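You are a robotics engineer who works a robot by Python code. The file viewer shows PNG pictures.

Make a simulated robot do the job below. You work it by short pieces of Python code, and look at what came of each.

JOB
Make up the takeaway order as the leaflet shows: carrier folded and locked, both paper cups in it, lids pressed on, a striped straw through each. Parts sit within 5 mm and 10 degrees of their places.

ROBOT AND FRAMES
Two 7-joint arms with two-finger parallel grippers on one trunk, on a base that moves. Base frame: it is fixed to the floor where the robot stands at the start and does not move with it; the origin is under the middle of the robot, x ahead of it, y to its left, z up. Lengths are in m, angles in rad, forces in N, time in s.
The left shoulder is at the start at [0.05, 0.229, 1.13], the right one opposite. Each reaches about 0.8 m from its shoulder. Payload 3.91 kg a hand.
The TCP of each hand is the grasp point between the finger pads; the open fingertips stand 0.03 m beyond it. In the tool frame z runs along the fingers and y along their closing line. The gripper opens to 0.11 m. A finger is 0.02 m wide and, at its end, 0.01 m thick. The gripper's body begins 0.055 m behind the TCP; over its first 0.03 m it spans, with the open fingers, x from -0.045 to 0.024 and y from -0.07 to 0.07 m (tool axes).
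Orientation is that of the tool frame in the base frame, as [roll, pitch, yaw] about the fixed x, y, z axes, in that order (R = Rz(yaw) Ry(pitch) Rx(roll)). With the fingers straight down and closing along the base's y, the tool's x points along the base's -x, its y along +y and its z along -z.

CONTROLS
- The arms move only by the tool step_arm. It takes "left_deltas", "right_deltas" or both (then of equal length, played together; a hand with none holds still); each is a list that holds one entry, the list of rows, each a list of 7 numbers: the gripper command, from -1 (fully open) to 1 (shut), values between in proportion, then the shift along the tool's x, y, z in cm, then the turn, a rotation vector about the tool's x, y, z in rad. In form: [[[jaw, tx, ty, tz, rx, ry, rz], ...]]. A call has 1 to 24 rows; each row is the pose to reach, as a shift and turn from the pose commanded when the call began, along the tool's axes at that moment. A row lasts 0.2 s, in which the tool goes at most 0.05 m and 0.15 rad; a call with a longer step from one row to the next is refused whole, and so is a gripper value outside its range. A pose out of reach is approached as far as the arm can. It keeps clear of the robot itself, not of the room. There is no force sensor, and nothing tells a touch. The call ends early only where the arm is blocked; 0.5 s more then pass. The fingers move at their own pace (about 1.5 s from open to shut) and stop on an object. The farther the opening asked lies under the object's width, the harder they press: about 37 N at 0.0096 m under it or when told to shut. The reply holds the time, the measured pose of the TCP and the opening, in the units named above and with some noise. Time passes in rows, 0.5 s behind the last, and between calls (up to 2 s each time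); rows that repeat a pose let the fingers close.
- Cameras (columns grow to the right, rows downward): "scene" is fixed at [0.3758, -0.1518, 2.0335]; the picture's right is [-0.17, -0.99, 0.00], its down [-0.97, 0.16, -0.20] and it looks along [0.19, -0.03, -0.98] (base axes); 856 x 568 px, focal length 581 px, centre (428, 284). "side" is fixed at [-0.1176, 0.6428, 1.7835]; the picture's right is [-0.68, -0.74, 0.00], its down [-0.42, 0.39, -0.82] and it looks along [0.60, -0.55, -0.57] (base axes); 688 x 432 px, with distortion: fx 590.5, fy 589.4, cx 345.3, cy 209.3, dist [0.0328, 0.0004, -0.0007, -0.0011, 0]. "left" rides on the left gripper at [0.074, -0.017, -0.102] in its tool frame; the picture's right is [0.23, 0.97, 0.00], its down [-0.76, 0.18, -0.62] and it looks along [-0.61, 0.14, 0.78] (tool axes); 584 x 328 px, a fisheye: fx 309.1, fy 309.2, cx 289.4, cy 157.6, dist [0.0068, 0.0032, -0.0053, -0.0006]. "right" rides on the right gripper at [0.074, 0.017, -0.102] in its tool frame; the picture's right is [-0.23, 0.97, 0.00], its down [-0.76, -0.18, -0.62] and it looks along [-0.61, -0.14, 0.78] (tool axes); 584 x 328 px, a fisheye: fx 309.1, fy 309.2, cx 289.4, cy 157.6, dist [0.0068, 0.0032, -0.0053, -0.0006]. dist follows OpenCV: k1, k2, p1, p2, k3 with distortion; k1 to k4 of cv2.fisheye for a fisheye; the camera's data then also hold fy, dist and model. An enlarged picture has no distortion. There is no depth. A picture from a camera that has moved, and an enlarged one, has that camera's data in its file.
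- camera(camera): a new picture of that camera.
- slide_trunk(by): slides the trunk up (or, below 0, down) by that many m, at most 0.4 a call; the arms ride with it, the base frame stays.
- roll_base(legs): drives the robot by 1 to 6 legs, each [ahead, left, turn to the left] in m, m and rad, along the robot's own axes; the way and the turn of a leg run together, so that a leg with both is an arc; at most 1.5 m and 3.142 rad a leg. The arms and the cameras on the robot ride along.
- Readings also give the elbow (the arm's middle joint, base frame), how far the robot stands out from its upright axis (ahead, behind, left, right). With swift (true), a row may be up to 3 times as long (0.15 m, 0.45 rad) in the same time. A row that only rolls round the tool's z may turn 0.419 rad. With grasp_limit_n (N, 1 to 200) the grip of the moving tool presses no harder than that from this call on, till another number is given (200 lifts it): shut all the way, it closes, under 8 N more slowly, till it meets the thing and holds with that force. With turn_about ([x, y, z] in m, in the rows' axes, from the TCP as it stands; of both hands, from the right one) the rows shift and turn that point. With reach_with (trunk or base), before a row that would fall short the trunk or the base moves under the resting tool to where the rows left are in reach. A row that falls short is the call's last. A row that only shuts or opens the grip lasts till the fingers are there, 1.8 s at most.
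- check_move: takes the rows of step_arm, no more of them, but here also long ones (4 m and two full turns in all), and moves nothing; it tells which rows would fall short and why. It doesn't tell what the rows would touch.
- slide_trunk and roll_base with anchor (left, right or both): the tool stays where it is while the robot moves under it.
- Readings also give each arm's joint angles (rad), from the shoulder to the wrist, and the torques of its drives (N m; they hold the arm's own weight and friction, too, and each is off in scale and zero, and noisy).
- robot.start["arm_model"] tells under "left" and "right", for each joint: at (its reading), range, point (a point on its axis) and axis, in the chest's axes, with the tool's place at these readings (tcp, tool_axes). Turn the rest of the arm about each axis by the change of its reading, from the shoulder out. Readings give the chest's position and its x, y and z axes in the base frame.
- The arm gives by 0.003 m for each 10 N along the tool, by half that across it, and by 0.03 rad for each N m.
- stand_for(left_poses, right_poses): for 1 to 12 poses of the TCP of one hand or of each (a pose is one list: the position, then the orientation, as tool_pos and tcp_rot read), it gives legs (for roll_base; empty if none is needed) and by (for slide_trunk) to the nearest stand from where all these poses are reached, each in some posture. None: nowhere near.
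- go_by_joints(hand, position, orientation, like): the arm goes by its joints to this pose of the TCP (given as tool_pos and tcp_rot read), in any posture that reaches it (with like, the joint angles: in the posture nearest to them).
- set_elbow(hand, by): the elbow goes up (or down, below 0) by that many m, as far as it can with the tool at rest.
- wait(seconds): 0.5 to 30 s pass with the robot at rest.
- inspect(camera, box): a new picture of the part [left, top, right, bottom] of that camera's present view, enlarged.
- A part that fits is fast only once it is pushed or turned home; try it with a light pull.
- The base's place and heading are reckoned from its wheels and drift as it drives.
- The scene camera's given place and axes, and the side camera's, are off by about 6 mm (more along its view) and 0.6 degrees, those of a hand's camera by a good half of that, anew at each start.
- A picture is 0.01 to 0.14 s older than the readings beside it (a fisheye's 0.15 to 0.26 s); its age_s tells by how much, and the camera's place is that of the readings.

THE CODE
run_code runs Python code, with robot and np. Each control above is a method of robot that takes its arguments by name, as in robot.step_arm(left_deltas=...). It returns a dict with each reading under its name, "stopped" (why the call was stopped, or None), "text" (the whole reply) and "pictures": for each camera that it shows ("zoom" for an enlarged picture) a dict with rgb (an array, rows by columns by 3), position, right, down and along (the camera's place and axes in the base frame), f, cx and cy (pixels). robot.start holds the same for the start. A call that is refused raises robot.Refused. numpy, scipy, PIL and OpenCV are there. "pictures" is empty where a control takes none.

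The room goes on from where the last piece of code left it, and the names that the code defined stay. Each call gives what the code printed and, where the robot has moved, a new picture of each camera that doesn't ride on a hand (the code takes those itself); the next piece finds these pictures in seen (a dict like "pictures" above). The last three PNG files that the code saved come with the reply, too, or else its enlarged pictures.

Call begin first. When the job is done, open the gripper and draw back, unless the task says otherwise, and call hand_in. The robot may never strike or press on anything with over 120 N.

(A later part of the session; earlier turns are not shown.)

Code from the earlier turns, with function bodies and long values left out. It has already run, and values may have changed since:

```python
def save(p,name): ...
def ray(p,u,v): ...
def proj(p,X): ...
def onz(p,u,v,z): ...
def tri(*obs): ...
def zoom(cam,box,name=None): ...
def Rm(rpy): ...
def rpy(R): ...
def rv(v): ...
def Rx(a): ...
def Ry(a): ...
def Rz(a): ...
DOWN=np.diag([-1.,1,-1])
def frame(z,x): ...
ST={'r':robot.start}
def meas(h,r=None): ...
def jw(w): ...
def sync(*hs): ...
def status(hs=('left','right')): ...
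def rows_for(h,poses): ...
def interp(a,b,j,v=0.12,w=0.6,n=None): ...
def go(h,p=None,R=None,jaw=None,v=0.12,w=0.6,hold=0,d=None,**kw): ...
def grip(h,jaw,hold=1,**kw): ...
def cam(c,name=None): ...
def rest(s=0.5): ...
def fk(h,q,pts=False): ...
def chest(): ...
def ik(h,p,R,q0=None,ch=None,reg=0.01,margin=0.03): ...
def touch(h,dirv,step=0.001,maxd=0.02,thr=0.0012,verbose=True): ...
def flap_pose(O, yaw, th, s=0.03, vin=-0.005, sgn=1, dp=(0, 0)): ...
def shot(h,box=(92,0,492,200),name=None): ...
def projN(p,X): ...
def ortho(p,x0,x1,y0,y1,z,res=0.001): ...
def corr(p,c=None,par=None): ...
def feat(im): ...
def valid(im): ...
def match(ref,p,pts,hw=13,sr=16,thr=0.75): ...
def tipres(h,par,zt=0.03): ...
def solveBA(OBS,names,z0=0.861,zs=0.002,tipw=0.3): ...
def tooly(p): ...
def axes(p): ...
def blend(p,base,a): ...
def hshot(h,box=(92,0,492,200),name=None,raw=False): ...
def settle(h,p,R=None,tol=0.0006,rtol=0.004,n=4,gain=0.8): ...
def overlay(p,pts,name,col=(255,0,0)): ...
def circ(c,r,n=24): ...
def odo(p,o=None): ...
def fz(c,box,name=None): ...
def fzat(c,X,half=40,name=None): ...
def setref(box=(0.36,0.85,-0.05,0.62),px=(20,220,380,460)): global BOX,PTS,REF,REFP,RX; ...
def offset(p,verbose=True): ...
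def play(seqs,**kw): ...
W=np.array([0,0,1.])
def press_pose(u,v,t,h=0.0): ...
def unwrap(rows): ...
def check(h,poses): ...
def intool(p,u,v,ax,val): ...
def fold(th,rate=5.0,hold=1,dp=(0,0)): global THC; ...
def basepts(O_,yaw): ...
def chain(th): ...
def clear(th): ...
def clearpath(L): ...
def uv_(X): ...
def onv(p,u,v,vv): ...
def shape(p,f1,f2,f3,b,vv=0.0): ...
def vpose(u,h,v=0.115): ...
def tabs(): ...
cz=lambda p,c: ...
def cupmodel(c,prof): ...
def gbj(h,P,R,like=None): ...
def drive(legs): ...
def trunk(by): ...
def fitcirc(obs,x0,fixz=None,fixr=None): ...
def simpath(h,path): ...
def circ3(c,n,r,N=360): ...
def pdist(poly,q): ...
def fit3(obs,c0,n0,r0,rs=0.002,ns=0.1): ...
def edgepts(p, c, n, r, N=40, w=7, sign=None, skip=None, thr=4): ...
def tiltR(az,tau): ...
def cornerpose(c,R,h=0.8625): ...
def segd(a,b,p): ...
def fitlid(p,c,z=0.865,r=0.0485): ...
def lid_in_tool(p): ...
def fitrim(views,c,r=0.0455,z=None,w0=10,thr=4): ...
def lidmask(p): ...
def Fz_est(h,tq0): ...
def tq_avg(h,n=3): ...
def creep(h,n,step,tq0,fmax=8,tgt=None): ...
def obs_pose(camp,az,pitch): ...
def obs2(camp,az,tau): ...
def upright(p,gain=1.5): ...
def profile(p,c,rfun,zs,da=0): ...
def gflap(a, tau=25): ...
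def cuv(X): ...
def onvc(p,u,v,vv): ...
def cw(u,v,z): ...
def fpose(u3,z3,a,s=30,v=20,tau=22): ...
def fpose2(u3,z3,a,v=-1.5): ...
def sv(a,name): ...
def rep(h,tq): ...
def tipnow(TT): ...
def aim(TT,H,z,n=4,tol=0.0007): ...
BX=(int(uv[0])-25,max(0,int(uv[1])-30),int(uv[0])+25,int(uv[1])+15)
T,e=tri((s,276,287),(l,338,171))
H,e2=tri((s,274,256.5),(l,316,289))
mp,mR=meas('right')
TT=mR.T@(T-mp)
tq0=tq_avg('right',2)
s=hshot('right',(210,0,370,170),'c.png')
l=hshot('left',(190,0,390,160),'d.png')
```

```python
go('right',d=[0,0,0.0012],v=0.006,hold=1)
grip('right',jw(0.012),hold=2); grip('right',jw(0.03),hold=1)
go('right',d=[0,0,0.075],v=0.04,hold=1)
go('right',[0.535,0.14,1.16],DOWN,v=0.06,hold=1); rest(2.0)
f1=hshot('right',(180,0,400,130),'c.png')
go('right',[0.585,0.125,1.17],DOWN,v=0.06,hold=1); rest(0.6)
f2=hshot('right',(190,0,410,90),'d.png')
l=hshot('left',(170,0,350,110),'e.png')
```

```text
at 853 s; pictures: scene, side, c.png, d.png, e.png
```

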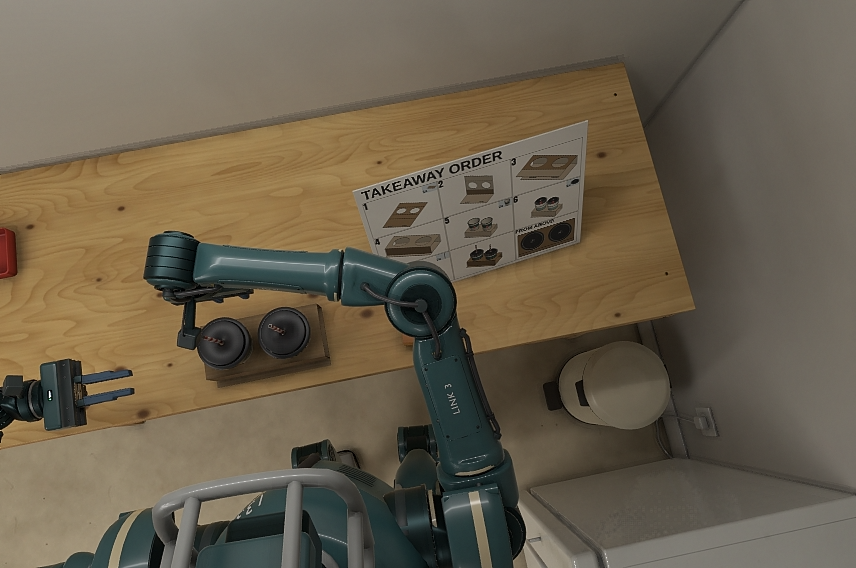

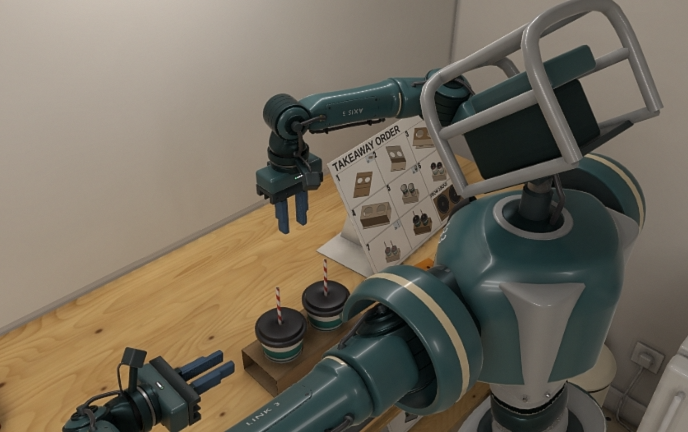

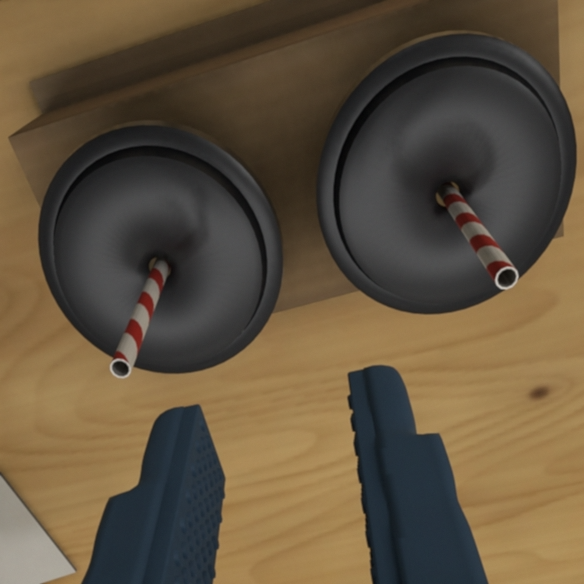

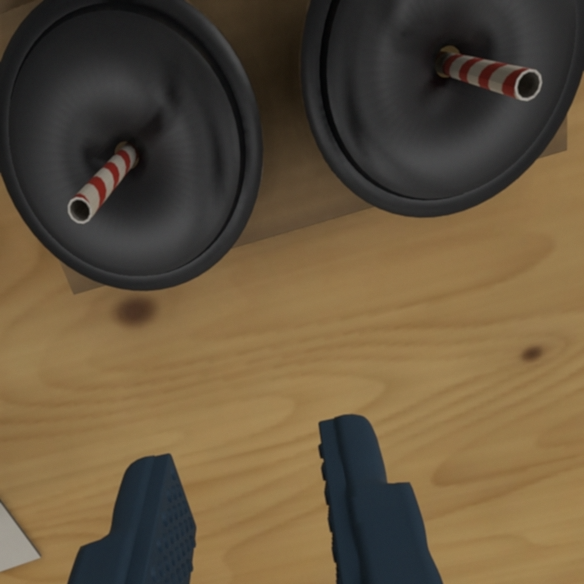

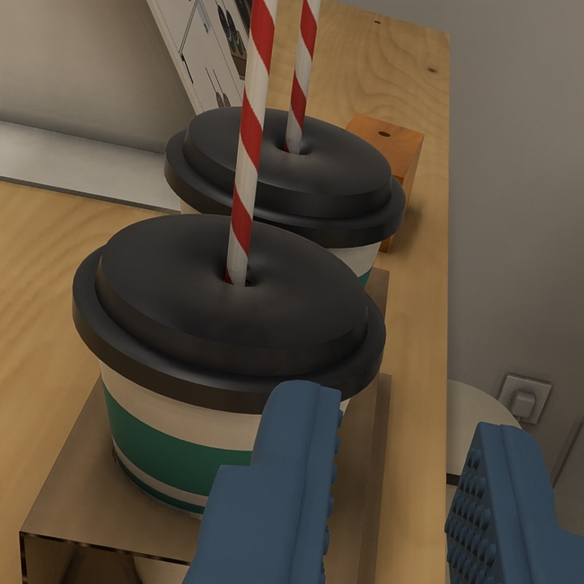

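```python
for nm,t1,t2,h1,h2 in (('right',(121,368),(79.5,210),(160,268),(127,156)),('left',(506,277),(528,85),(448,196),(448,62))):
    Tt,e=tri((f1,*t1),(f2,*t2)); Hh=(onz(f1,*h1,0.9815)+onz(f2,*h2,0.9815))/2
    d=Tt-Hh; print(nm,'top',Tt,e*1000,'hole',Hh,'lean deg',np.degrees(np.hypot(*d[:2])/d[2]).round(1))
    globals()['H_'+nm]=Hh
C1=onz(f1,9,137,0.9175); C2=onz(f2,73,294,0.9175); C3=onz(f2,567,151,0.9175); print(C1,C2,C3)
v=(C2-C3)/np.linalg.norm(C2-C3); u=np.cross(W,v); wd=(C2-C1)@u; ln=np.linalg.norm(C2-C3); mid=(C2+C3)/2-u*wd/2
print(wd,ln,[(((X-mid)@u*1000).round(1),((X-mid)@v*1000).round(1)) for X in (H_left,H_right)])
go('right',[0.55,0.0,1.19],DOWN,v=0.1)
go('left',[0.485,0.36,0.945],gflap(270,14),jaw=jw(0.07),v=0.06,hold=1); rest(0.6)
l=hshot('left',(170,0,400,170),'c.png')
```

```text
right top [0.5389 0.0889 1.0709] [0.2731 0.2731] hole [0.539  0.0876 0.9815] lean deg 0.8
left top [0.538  0.2002 1.0699] [0.4632 0.4632] hole [0.5378 0.1997 0.9815] lean deg 0.3
[0.4894 0.0266 0.9175] [0.5935 0.0312 0.9175] [0.5859 0.2604 0.9175]
0.10419546844326362 0.22933402558156 [(np.float64(2.0), np.float64(-55.6)), (np.float64(-0.5), np.float64(56.4))]
at 858 s; pictures: scene, side, c.png
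```

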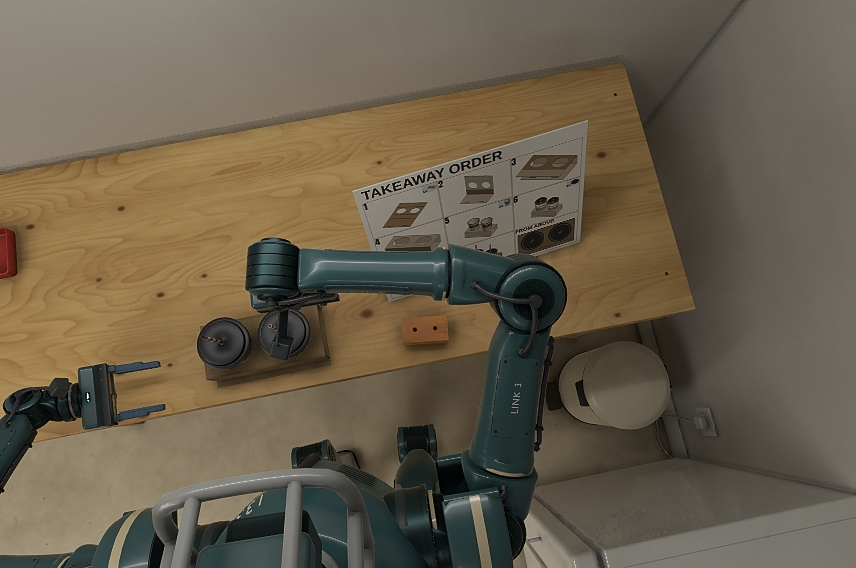

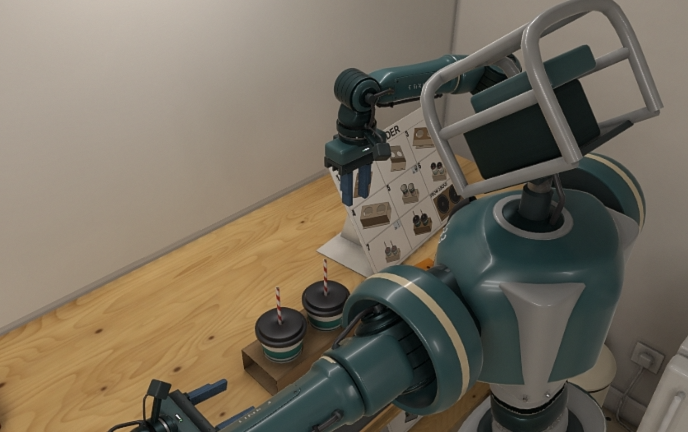

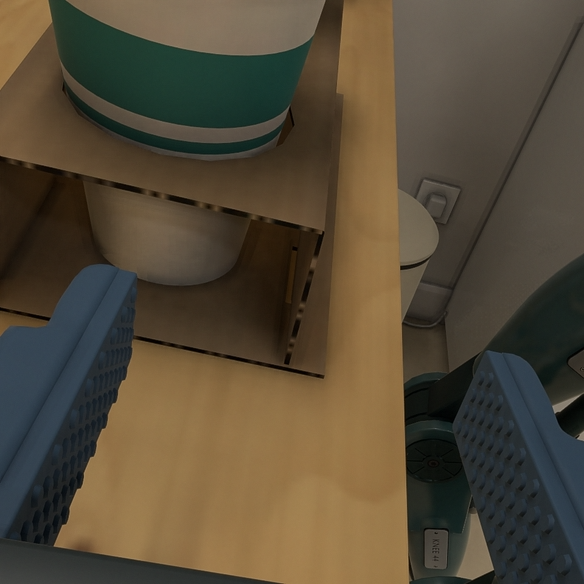

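```python
RT=gflap(270,4); zt=RT[:,2]
PG=np.array([H_left[0]+0.0005,H_left[1],0.976])-0.020*zt
print(check('left',[(PG-0.11*zt,RT),(PG,RT)]))
go('left',PG-0.12*zt,RT,jaw=-1,v=0.06,hold=2,grasp_limit_n=5)
go('left',PG-0.065*zt,RT,v=0.04,hold=1); print(settle('left',PG-0.065*zt,RT,n=3)); rest(0.6); status(['left'])
l=hshot('left',(130,0,450,220),'c.png')
a=fzat('scene',[0.53,0.22,0.97],60,'a.png')
```

```text
every row is in reach
[ 0.2208 -0.7654 -0.4707]
left p [0.5346 0.2852 0.9824] err mm [-1.4  1.2  0.2] rot err [ 0.    -0.003 -0.002] w 0.1096 q [0.897, 1.285, -1.524, 1.595, -0.054, 1.19, -2.183] tq [6.97, 5.25, 3.31, 0.75, 0.67, 0.5, -0.07]
at 864 s; pictures: scene, side, c.png, a.png
```

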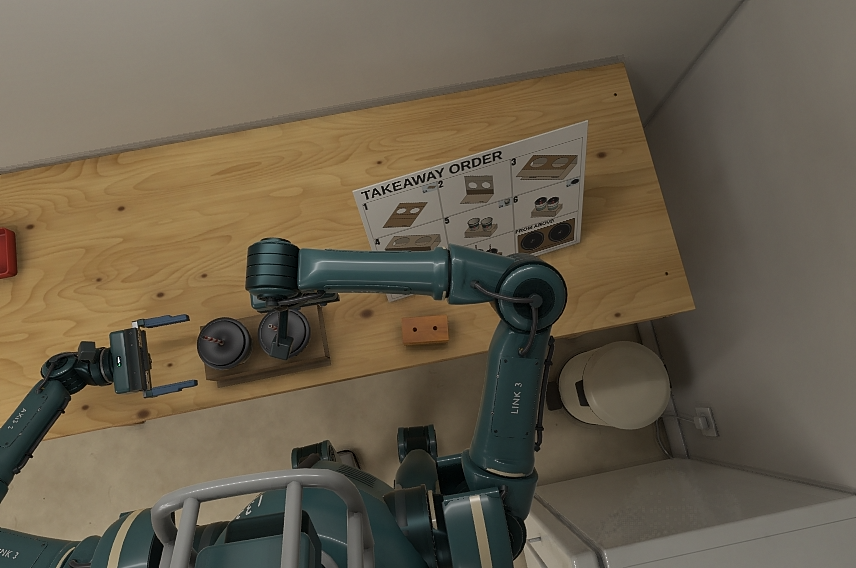

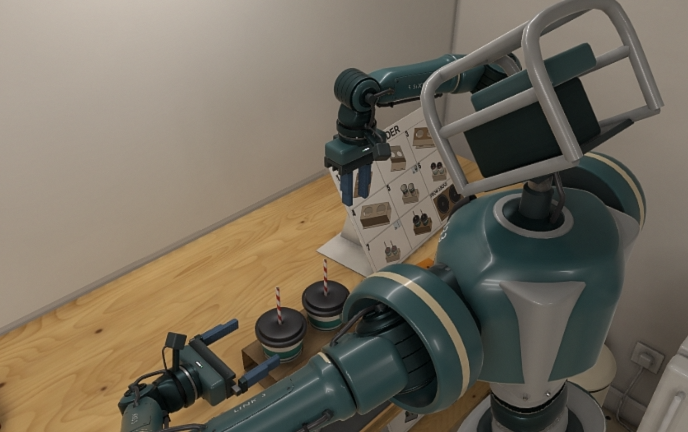

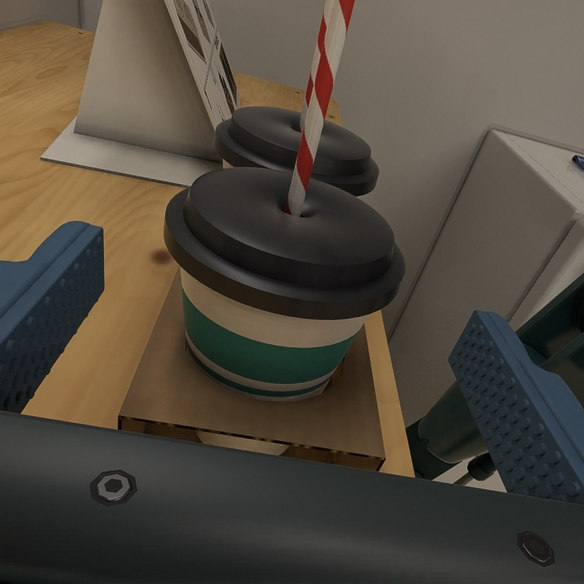

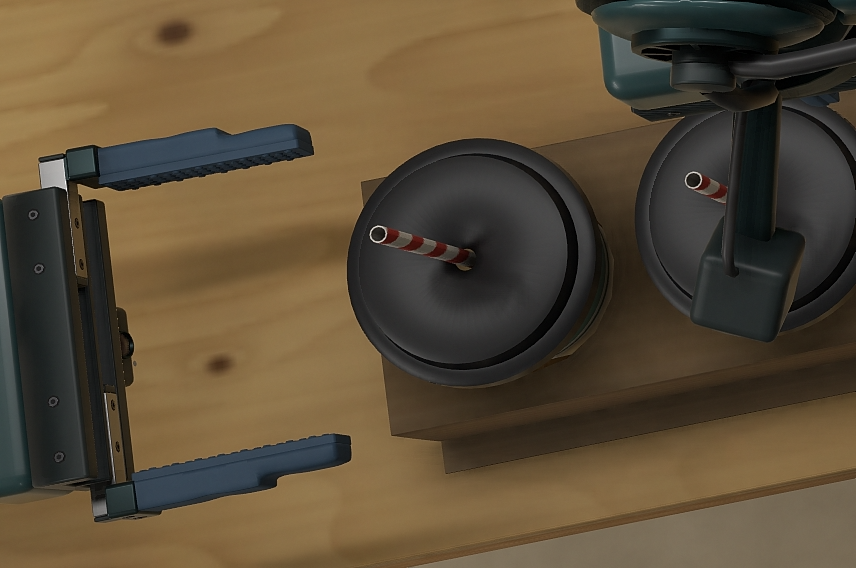

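```python
go('left',d=0.065*zt,v=0.03,hold=1); print(settle('left',PG,RT,n=3)); rest(0.5)
l0=hshot('left',(130,0,450,220),'c0.png')
print(grip('left',jw(0.093),hold=5,grasp_limit_n=5)); rest(0.6); status(['left'])
b0=fzat('side',[0.537,0.2,0.95],40,'b0.png'); tq0=tq_avg('left',2); z0=meas('left')[0]
go('left',d=[0,0,0.005],v=0.005,hold=2); rest(0.6); print(meas('left')[0]-z0)
b1=fzat('side',[0.537,0.2,0.95],40,'b1.png')
sv(np.hstack([b0['rgb'],b1['rgb']]),'c.png')
l1=hshot('left',(130,0,450,220),'d.png')
sv(np.hstack([l0['rgb'],l1['rgb']]),'d.png')
```

```text
[-0.5864  0.8489 -0.3049]
0.0967
left p [0.5382 0.219  0.9774] err mm [-0.9  0.3 -0.5] rot err [ 0.003 -0.002 -0.003] w 0.0967 q [0.923, 1.194, -1.555, 1.702, -0.056, 0.997, -2.176] tq [7.35, 4.63, 3.54, 1.08, 0.61, 0.52, -0.05]
[ 0.0007 -0.0003  0.0067]
at 875 s; pictures: scene, side, b1.png, c.png, d.png
```

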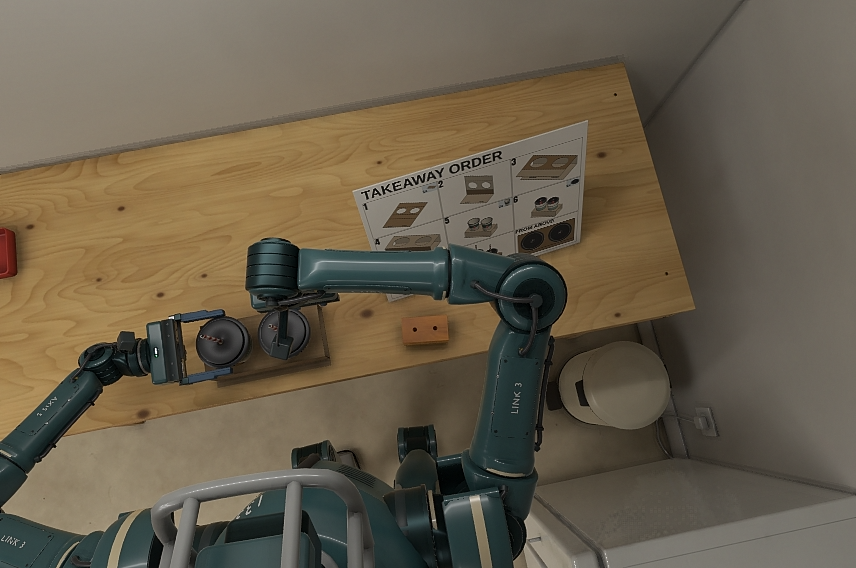

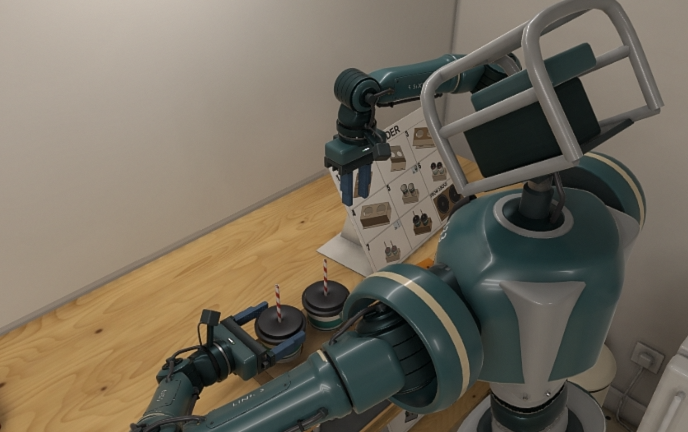

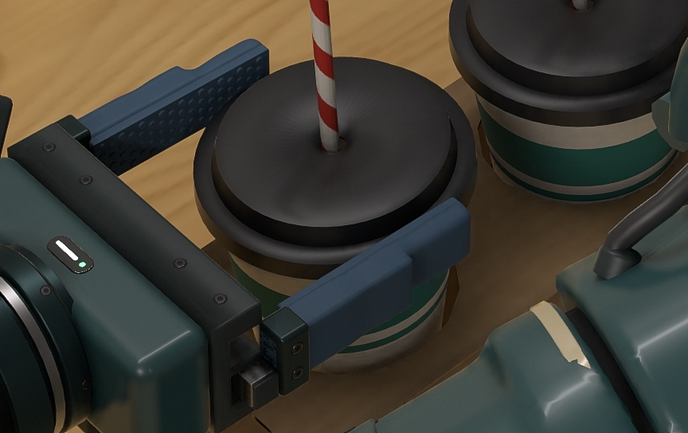

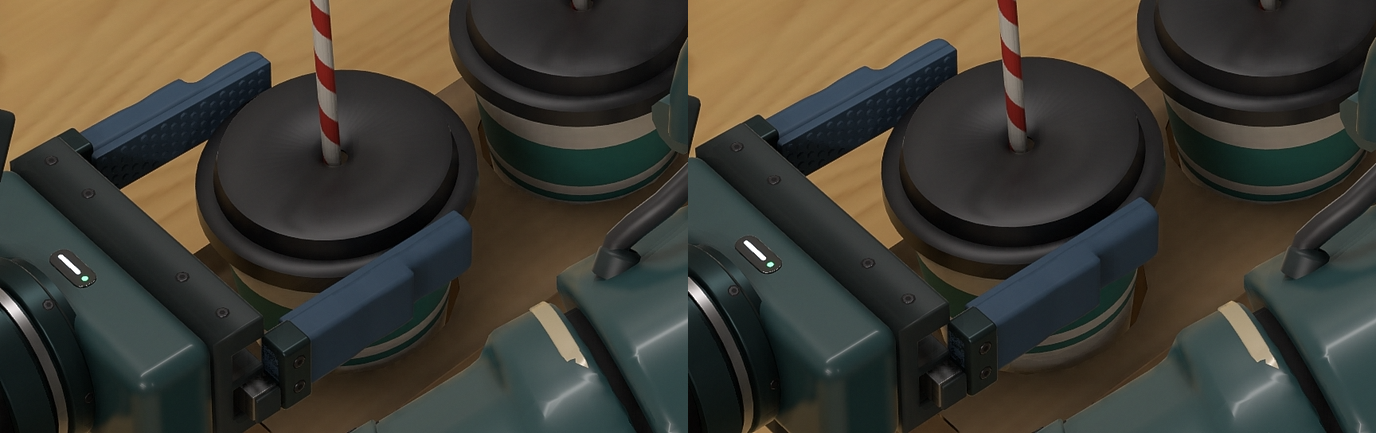

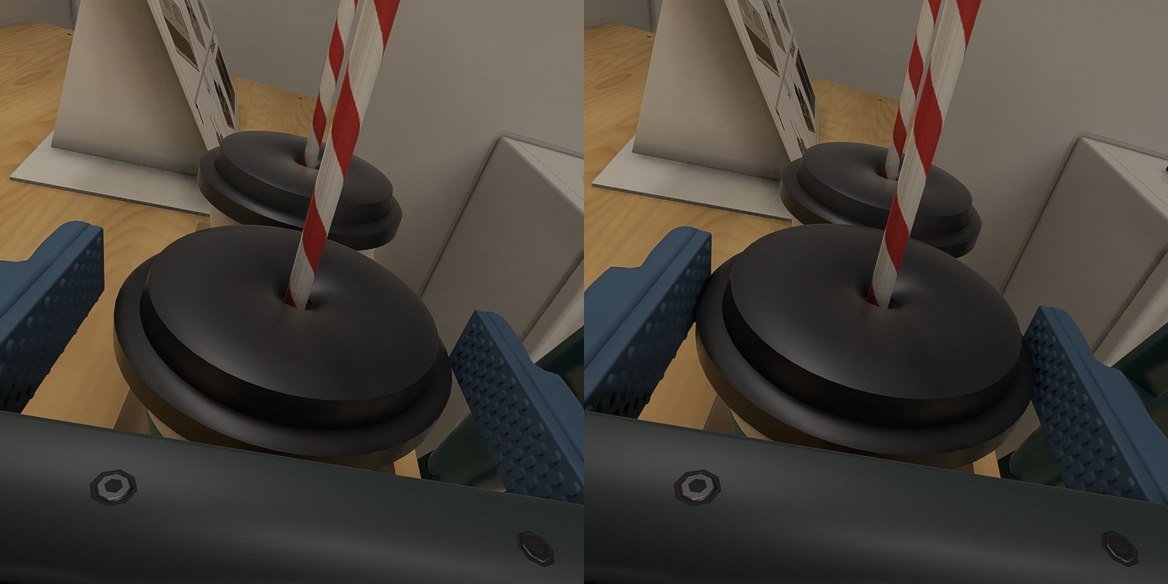

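```python
go('left',d=[-0.002,0,-0.002],v=0.005,hold=1); print((meas('left')[0]-z0)*1000)
for i in range(3):
    e=(z0+[-0.002,0,0]-meas('left')[0])[:2]
    if np.abs(e).max()<0.0011: break
    go('left',d=[*(0.5*e),0],v=0.005,hold=1); print((meas('left')[0]-z0)*1000)
go('left',d=[0,0,-0.0035],v=0.004,hold=1); print((meas('left')[0]-z0)*1000,Fz_est('left',tq0))
if meas('left')[0][2]-z0[2]>0.0008:
    go('left',d=[0,0,-0.001],v=0.004,hold=1); print((meas('left')[0]-z0)*1000,Fz_est('left',tq0))
grip('left',-1,hold=3); print(ST['r']['left_gripper_width'])
go('left',d=-0.07*zt,v=0.03); go('left',d=-0.07*zt,v=0.06,hold=1); rest(0.6)
l=hshot('left',(130,0,450,220),'c.png')
```

```text
[-1.3  1.8  5.3]
[-2.7 -0.3  4.8]
[-3.9 -0.4  0.9] [ 1.3014 -0.6552  0.6372]
[-2.8 -1.6 -0.9] [-1.2606  1.1858  5.4934]
0.11
at 885 s; pictures: scene, side, c.png
```

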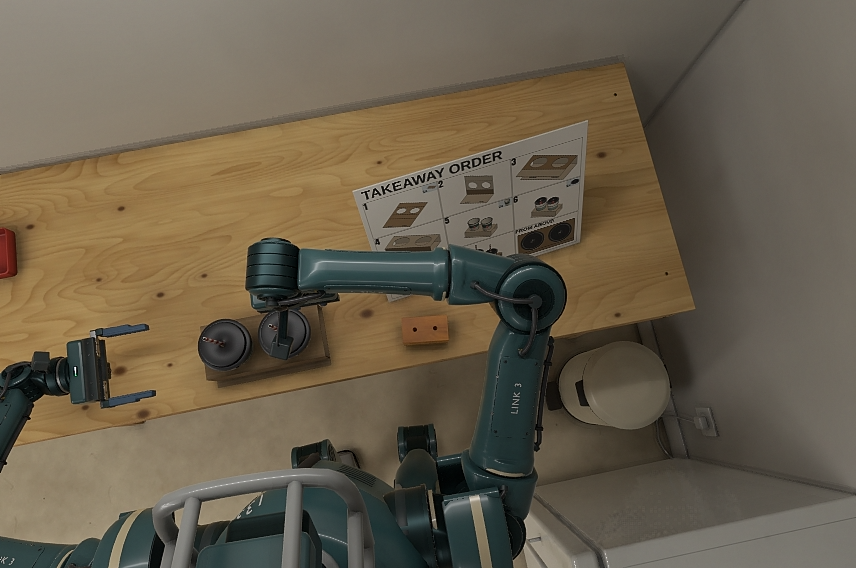

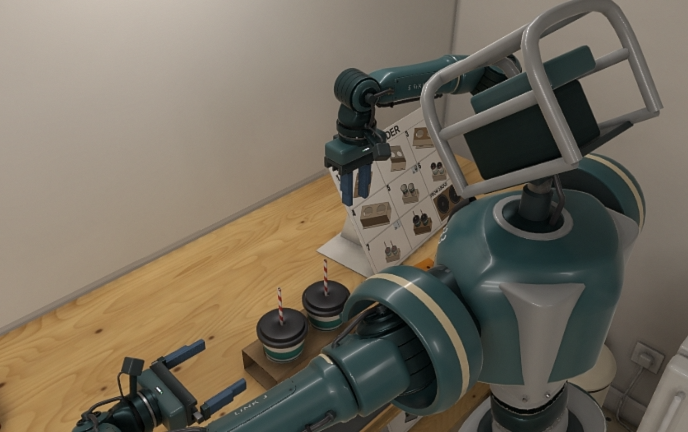

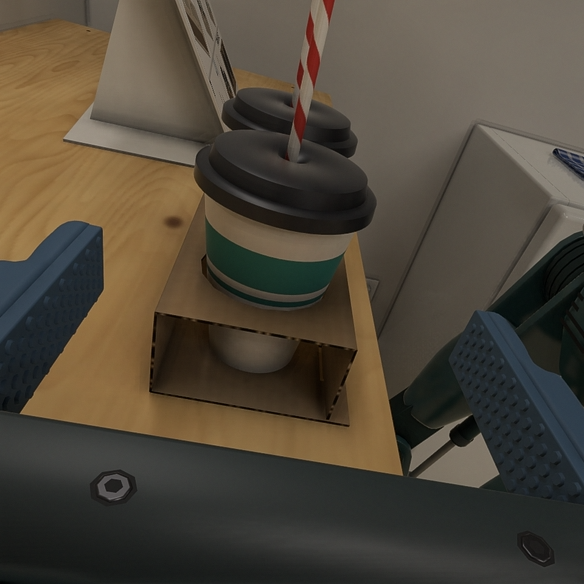

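```python
go('left',d=[-0.02,0.05,0.08],v=0.08)
go('right',[0.525,0.14,1.18],DOWN,jaw=-1,v=0.08,hold=1); rest(2.0)
f1=hshot('right',(170,0,410,130),'c.png')
go('right',[0.56,0.10,1.18],DOWN,v=0.06,hold=1); rest(0.6)
f2=hshot('right',(210,0,450,110),'d.png')
```

```text
at 893 s; pictures: scene, side, c.png, d.png
```

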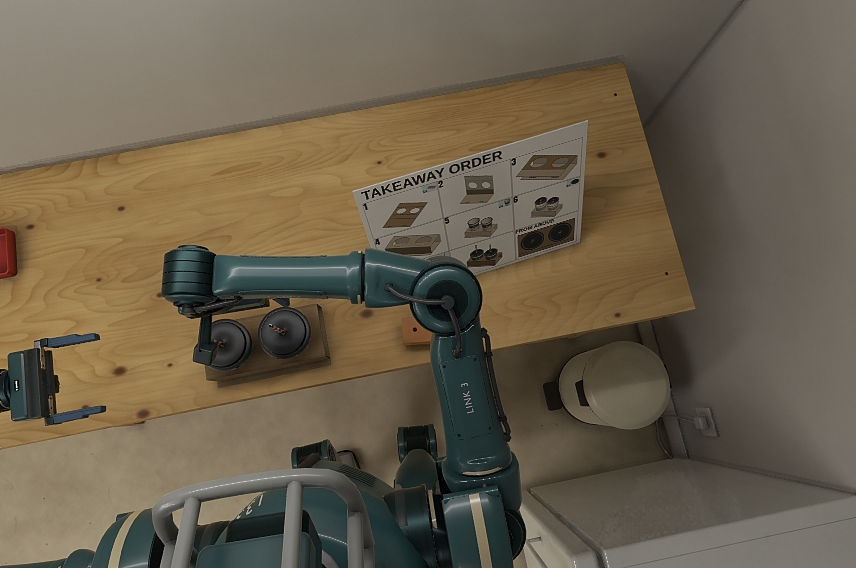

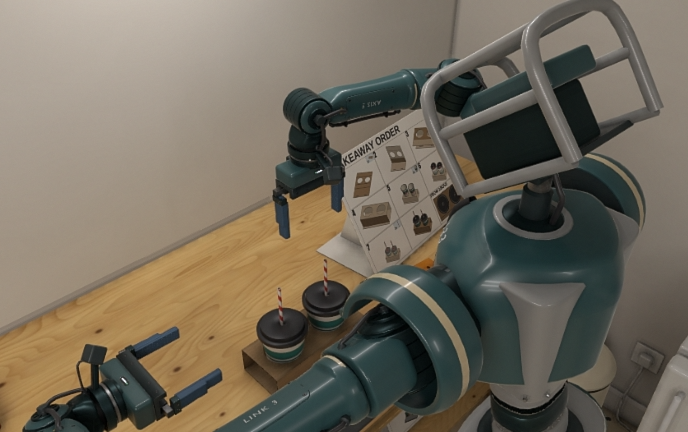

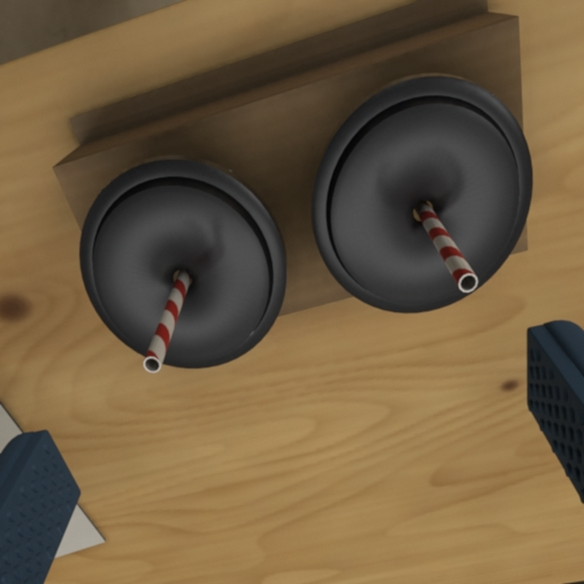

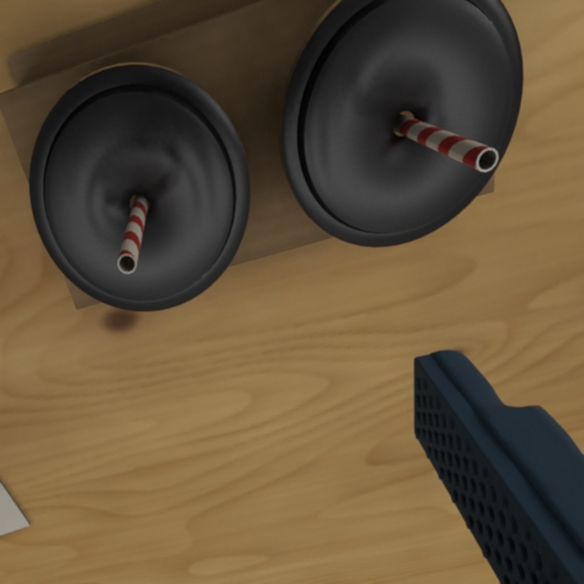

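```python
A=onz(f1,518,16,0.9175); B=onz(f1,53,167,0.9175); Cc=onz(f1,527,250,0.9175)
v=(B-A)/np.linalg.norm(B-A); u=np.cross(W,v); mid=(A+B)/2+u*((Cc-A)@u)/2; print(np.linalg.norm(B-A),(Cc-A)@u)
for nm,t1,t2,h1,h2 in (('right',(152.5,364),(127,263.5),(182,279),(139,205)),('left',(468,283),(487,159),(423,212),(404,124))):
    Tt,e=tri((f1,*t1),(f2,*t2)); Hh=(onz(f1,*h1,0.9815)+onz(f2,*h2,0.9815))/2
    d=Tt-Hh; print(nm,'top',Tt,'lean deg',np.degrees(np.hypot(*d[:2])/d[2]).round(1),'offset u,v',((Hh-mid)@u*1000).round(1),((Hh-mid)@v*1000).round(1))
go('right',[0.50,-0.14,1.19],DOWN,v=0.1,hold=1)
rest(8); status()
a=fzat('scene',[0.53,0.15,0.95],70,'a.png'); b=fzat('side',[0.53,0.15,0.95],80,'b.png')
sv(np.hstack([robot.start['pictures']['scene']['rgb'],robot.camera(camera='scene')['pictures']['scene']['rgb']]),'c.png')
```

```text
0.22891885936482836 0.10418738454918844
right top [0.5397 0.0887 1.0674] lean deg 0.8 offset u,v -0.4 56.0
left top [0.5348 0.1994 1.0705] lean deg 0.2 offset u,v -0.1 -55.1
left p [0.509  0.407  1.0662] err mm [-2.  -0.4  0.1] rot err [-0.001 -0.002 -0.003] w 0.11 q [1.019, 1.524, -1.487, 1.484, -0.052, 1.553, -2.037] tq [5.38, 5.96, 3.71, -0.57, 0.83, 0.42, -0.06]
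right p [ 0.4989 -0.1376  1.193 ] err mm [-1.1  2.4  3. ] rot err [ 0.001 -0.003 -0.002] w 0.1099 q [2.016, 0.841, -1.527, 2.121, -1.117, 1.728, -1.813] tq [9.74, -0.97, 5.44, -2.8, 0.06, 0.03, -0.07]
at 904 s; pictures: scene, side, a.png, b.png, c.png
```

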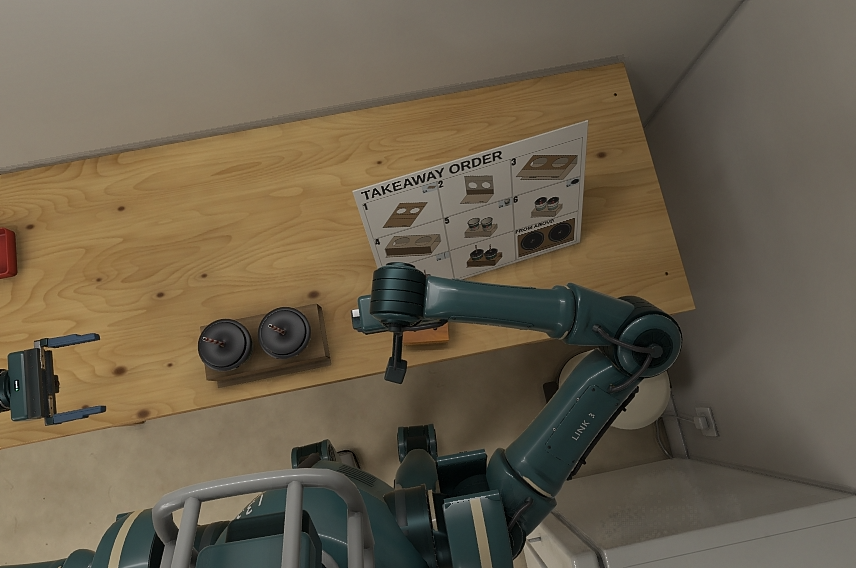

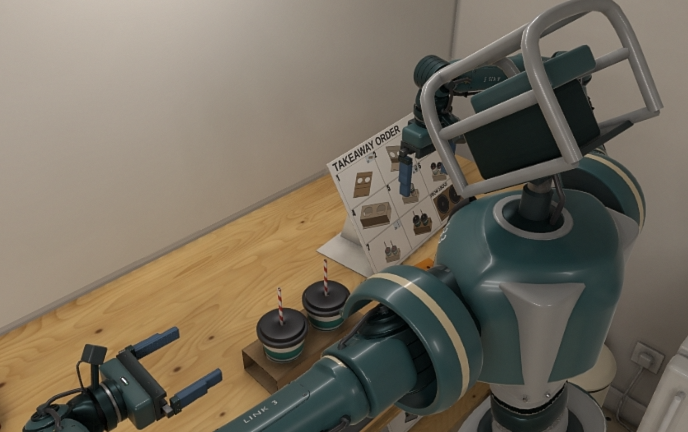

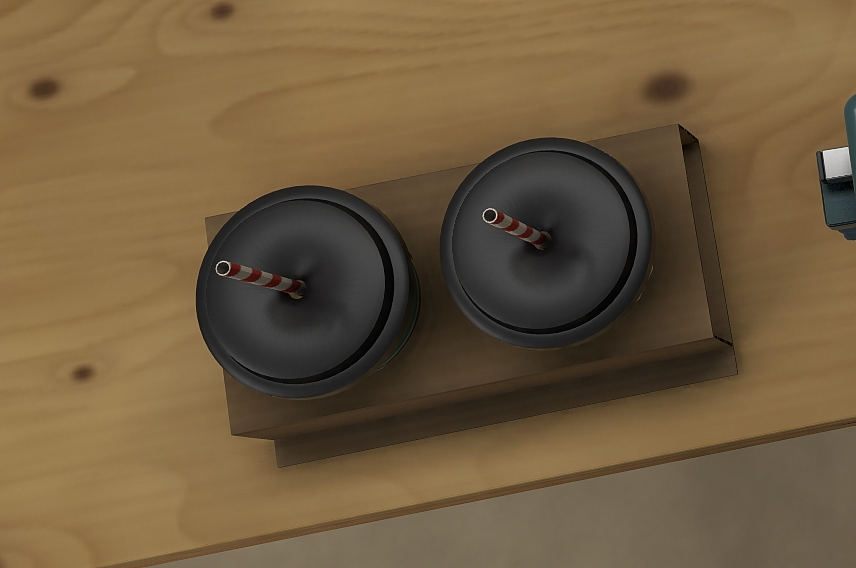

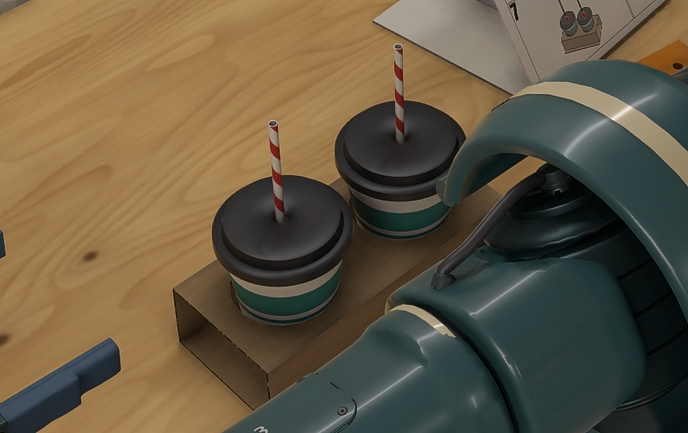

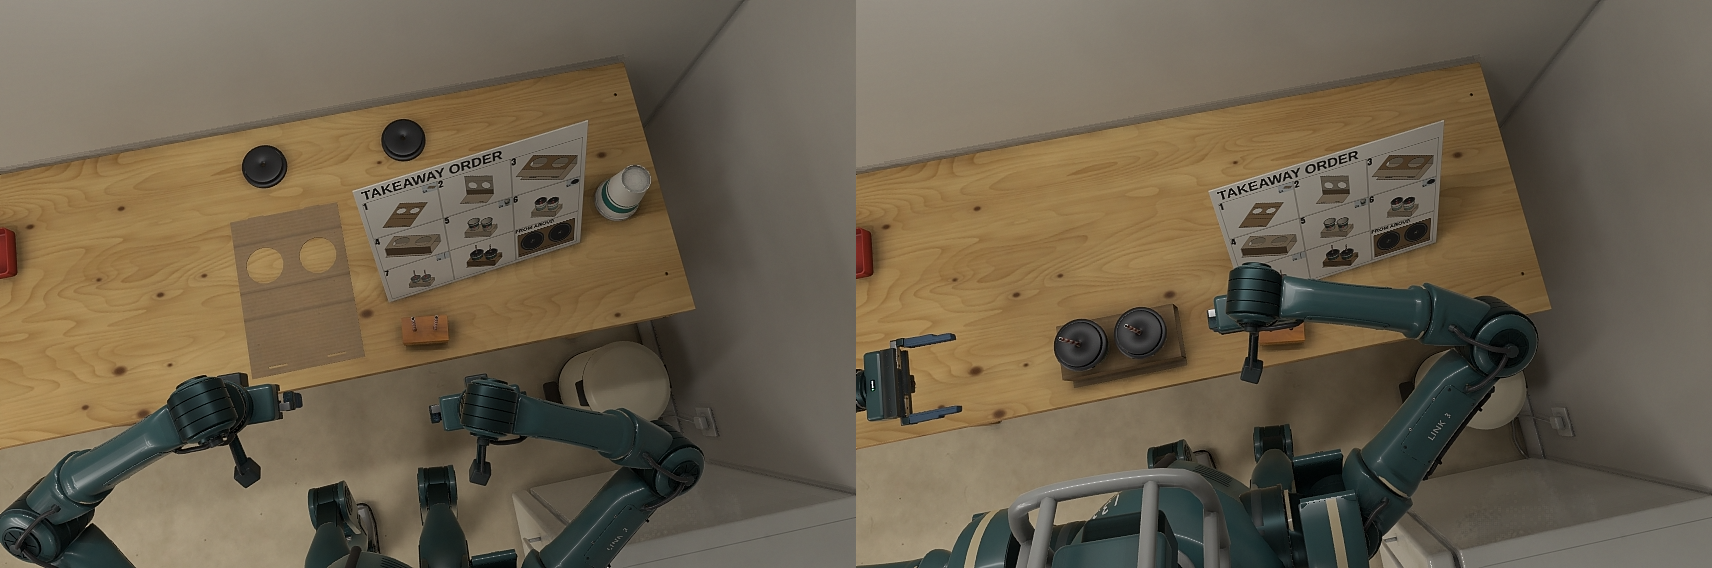

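Request:
hand_in()

```text
Handed in.
```

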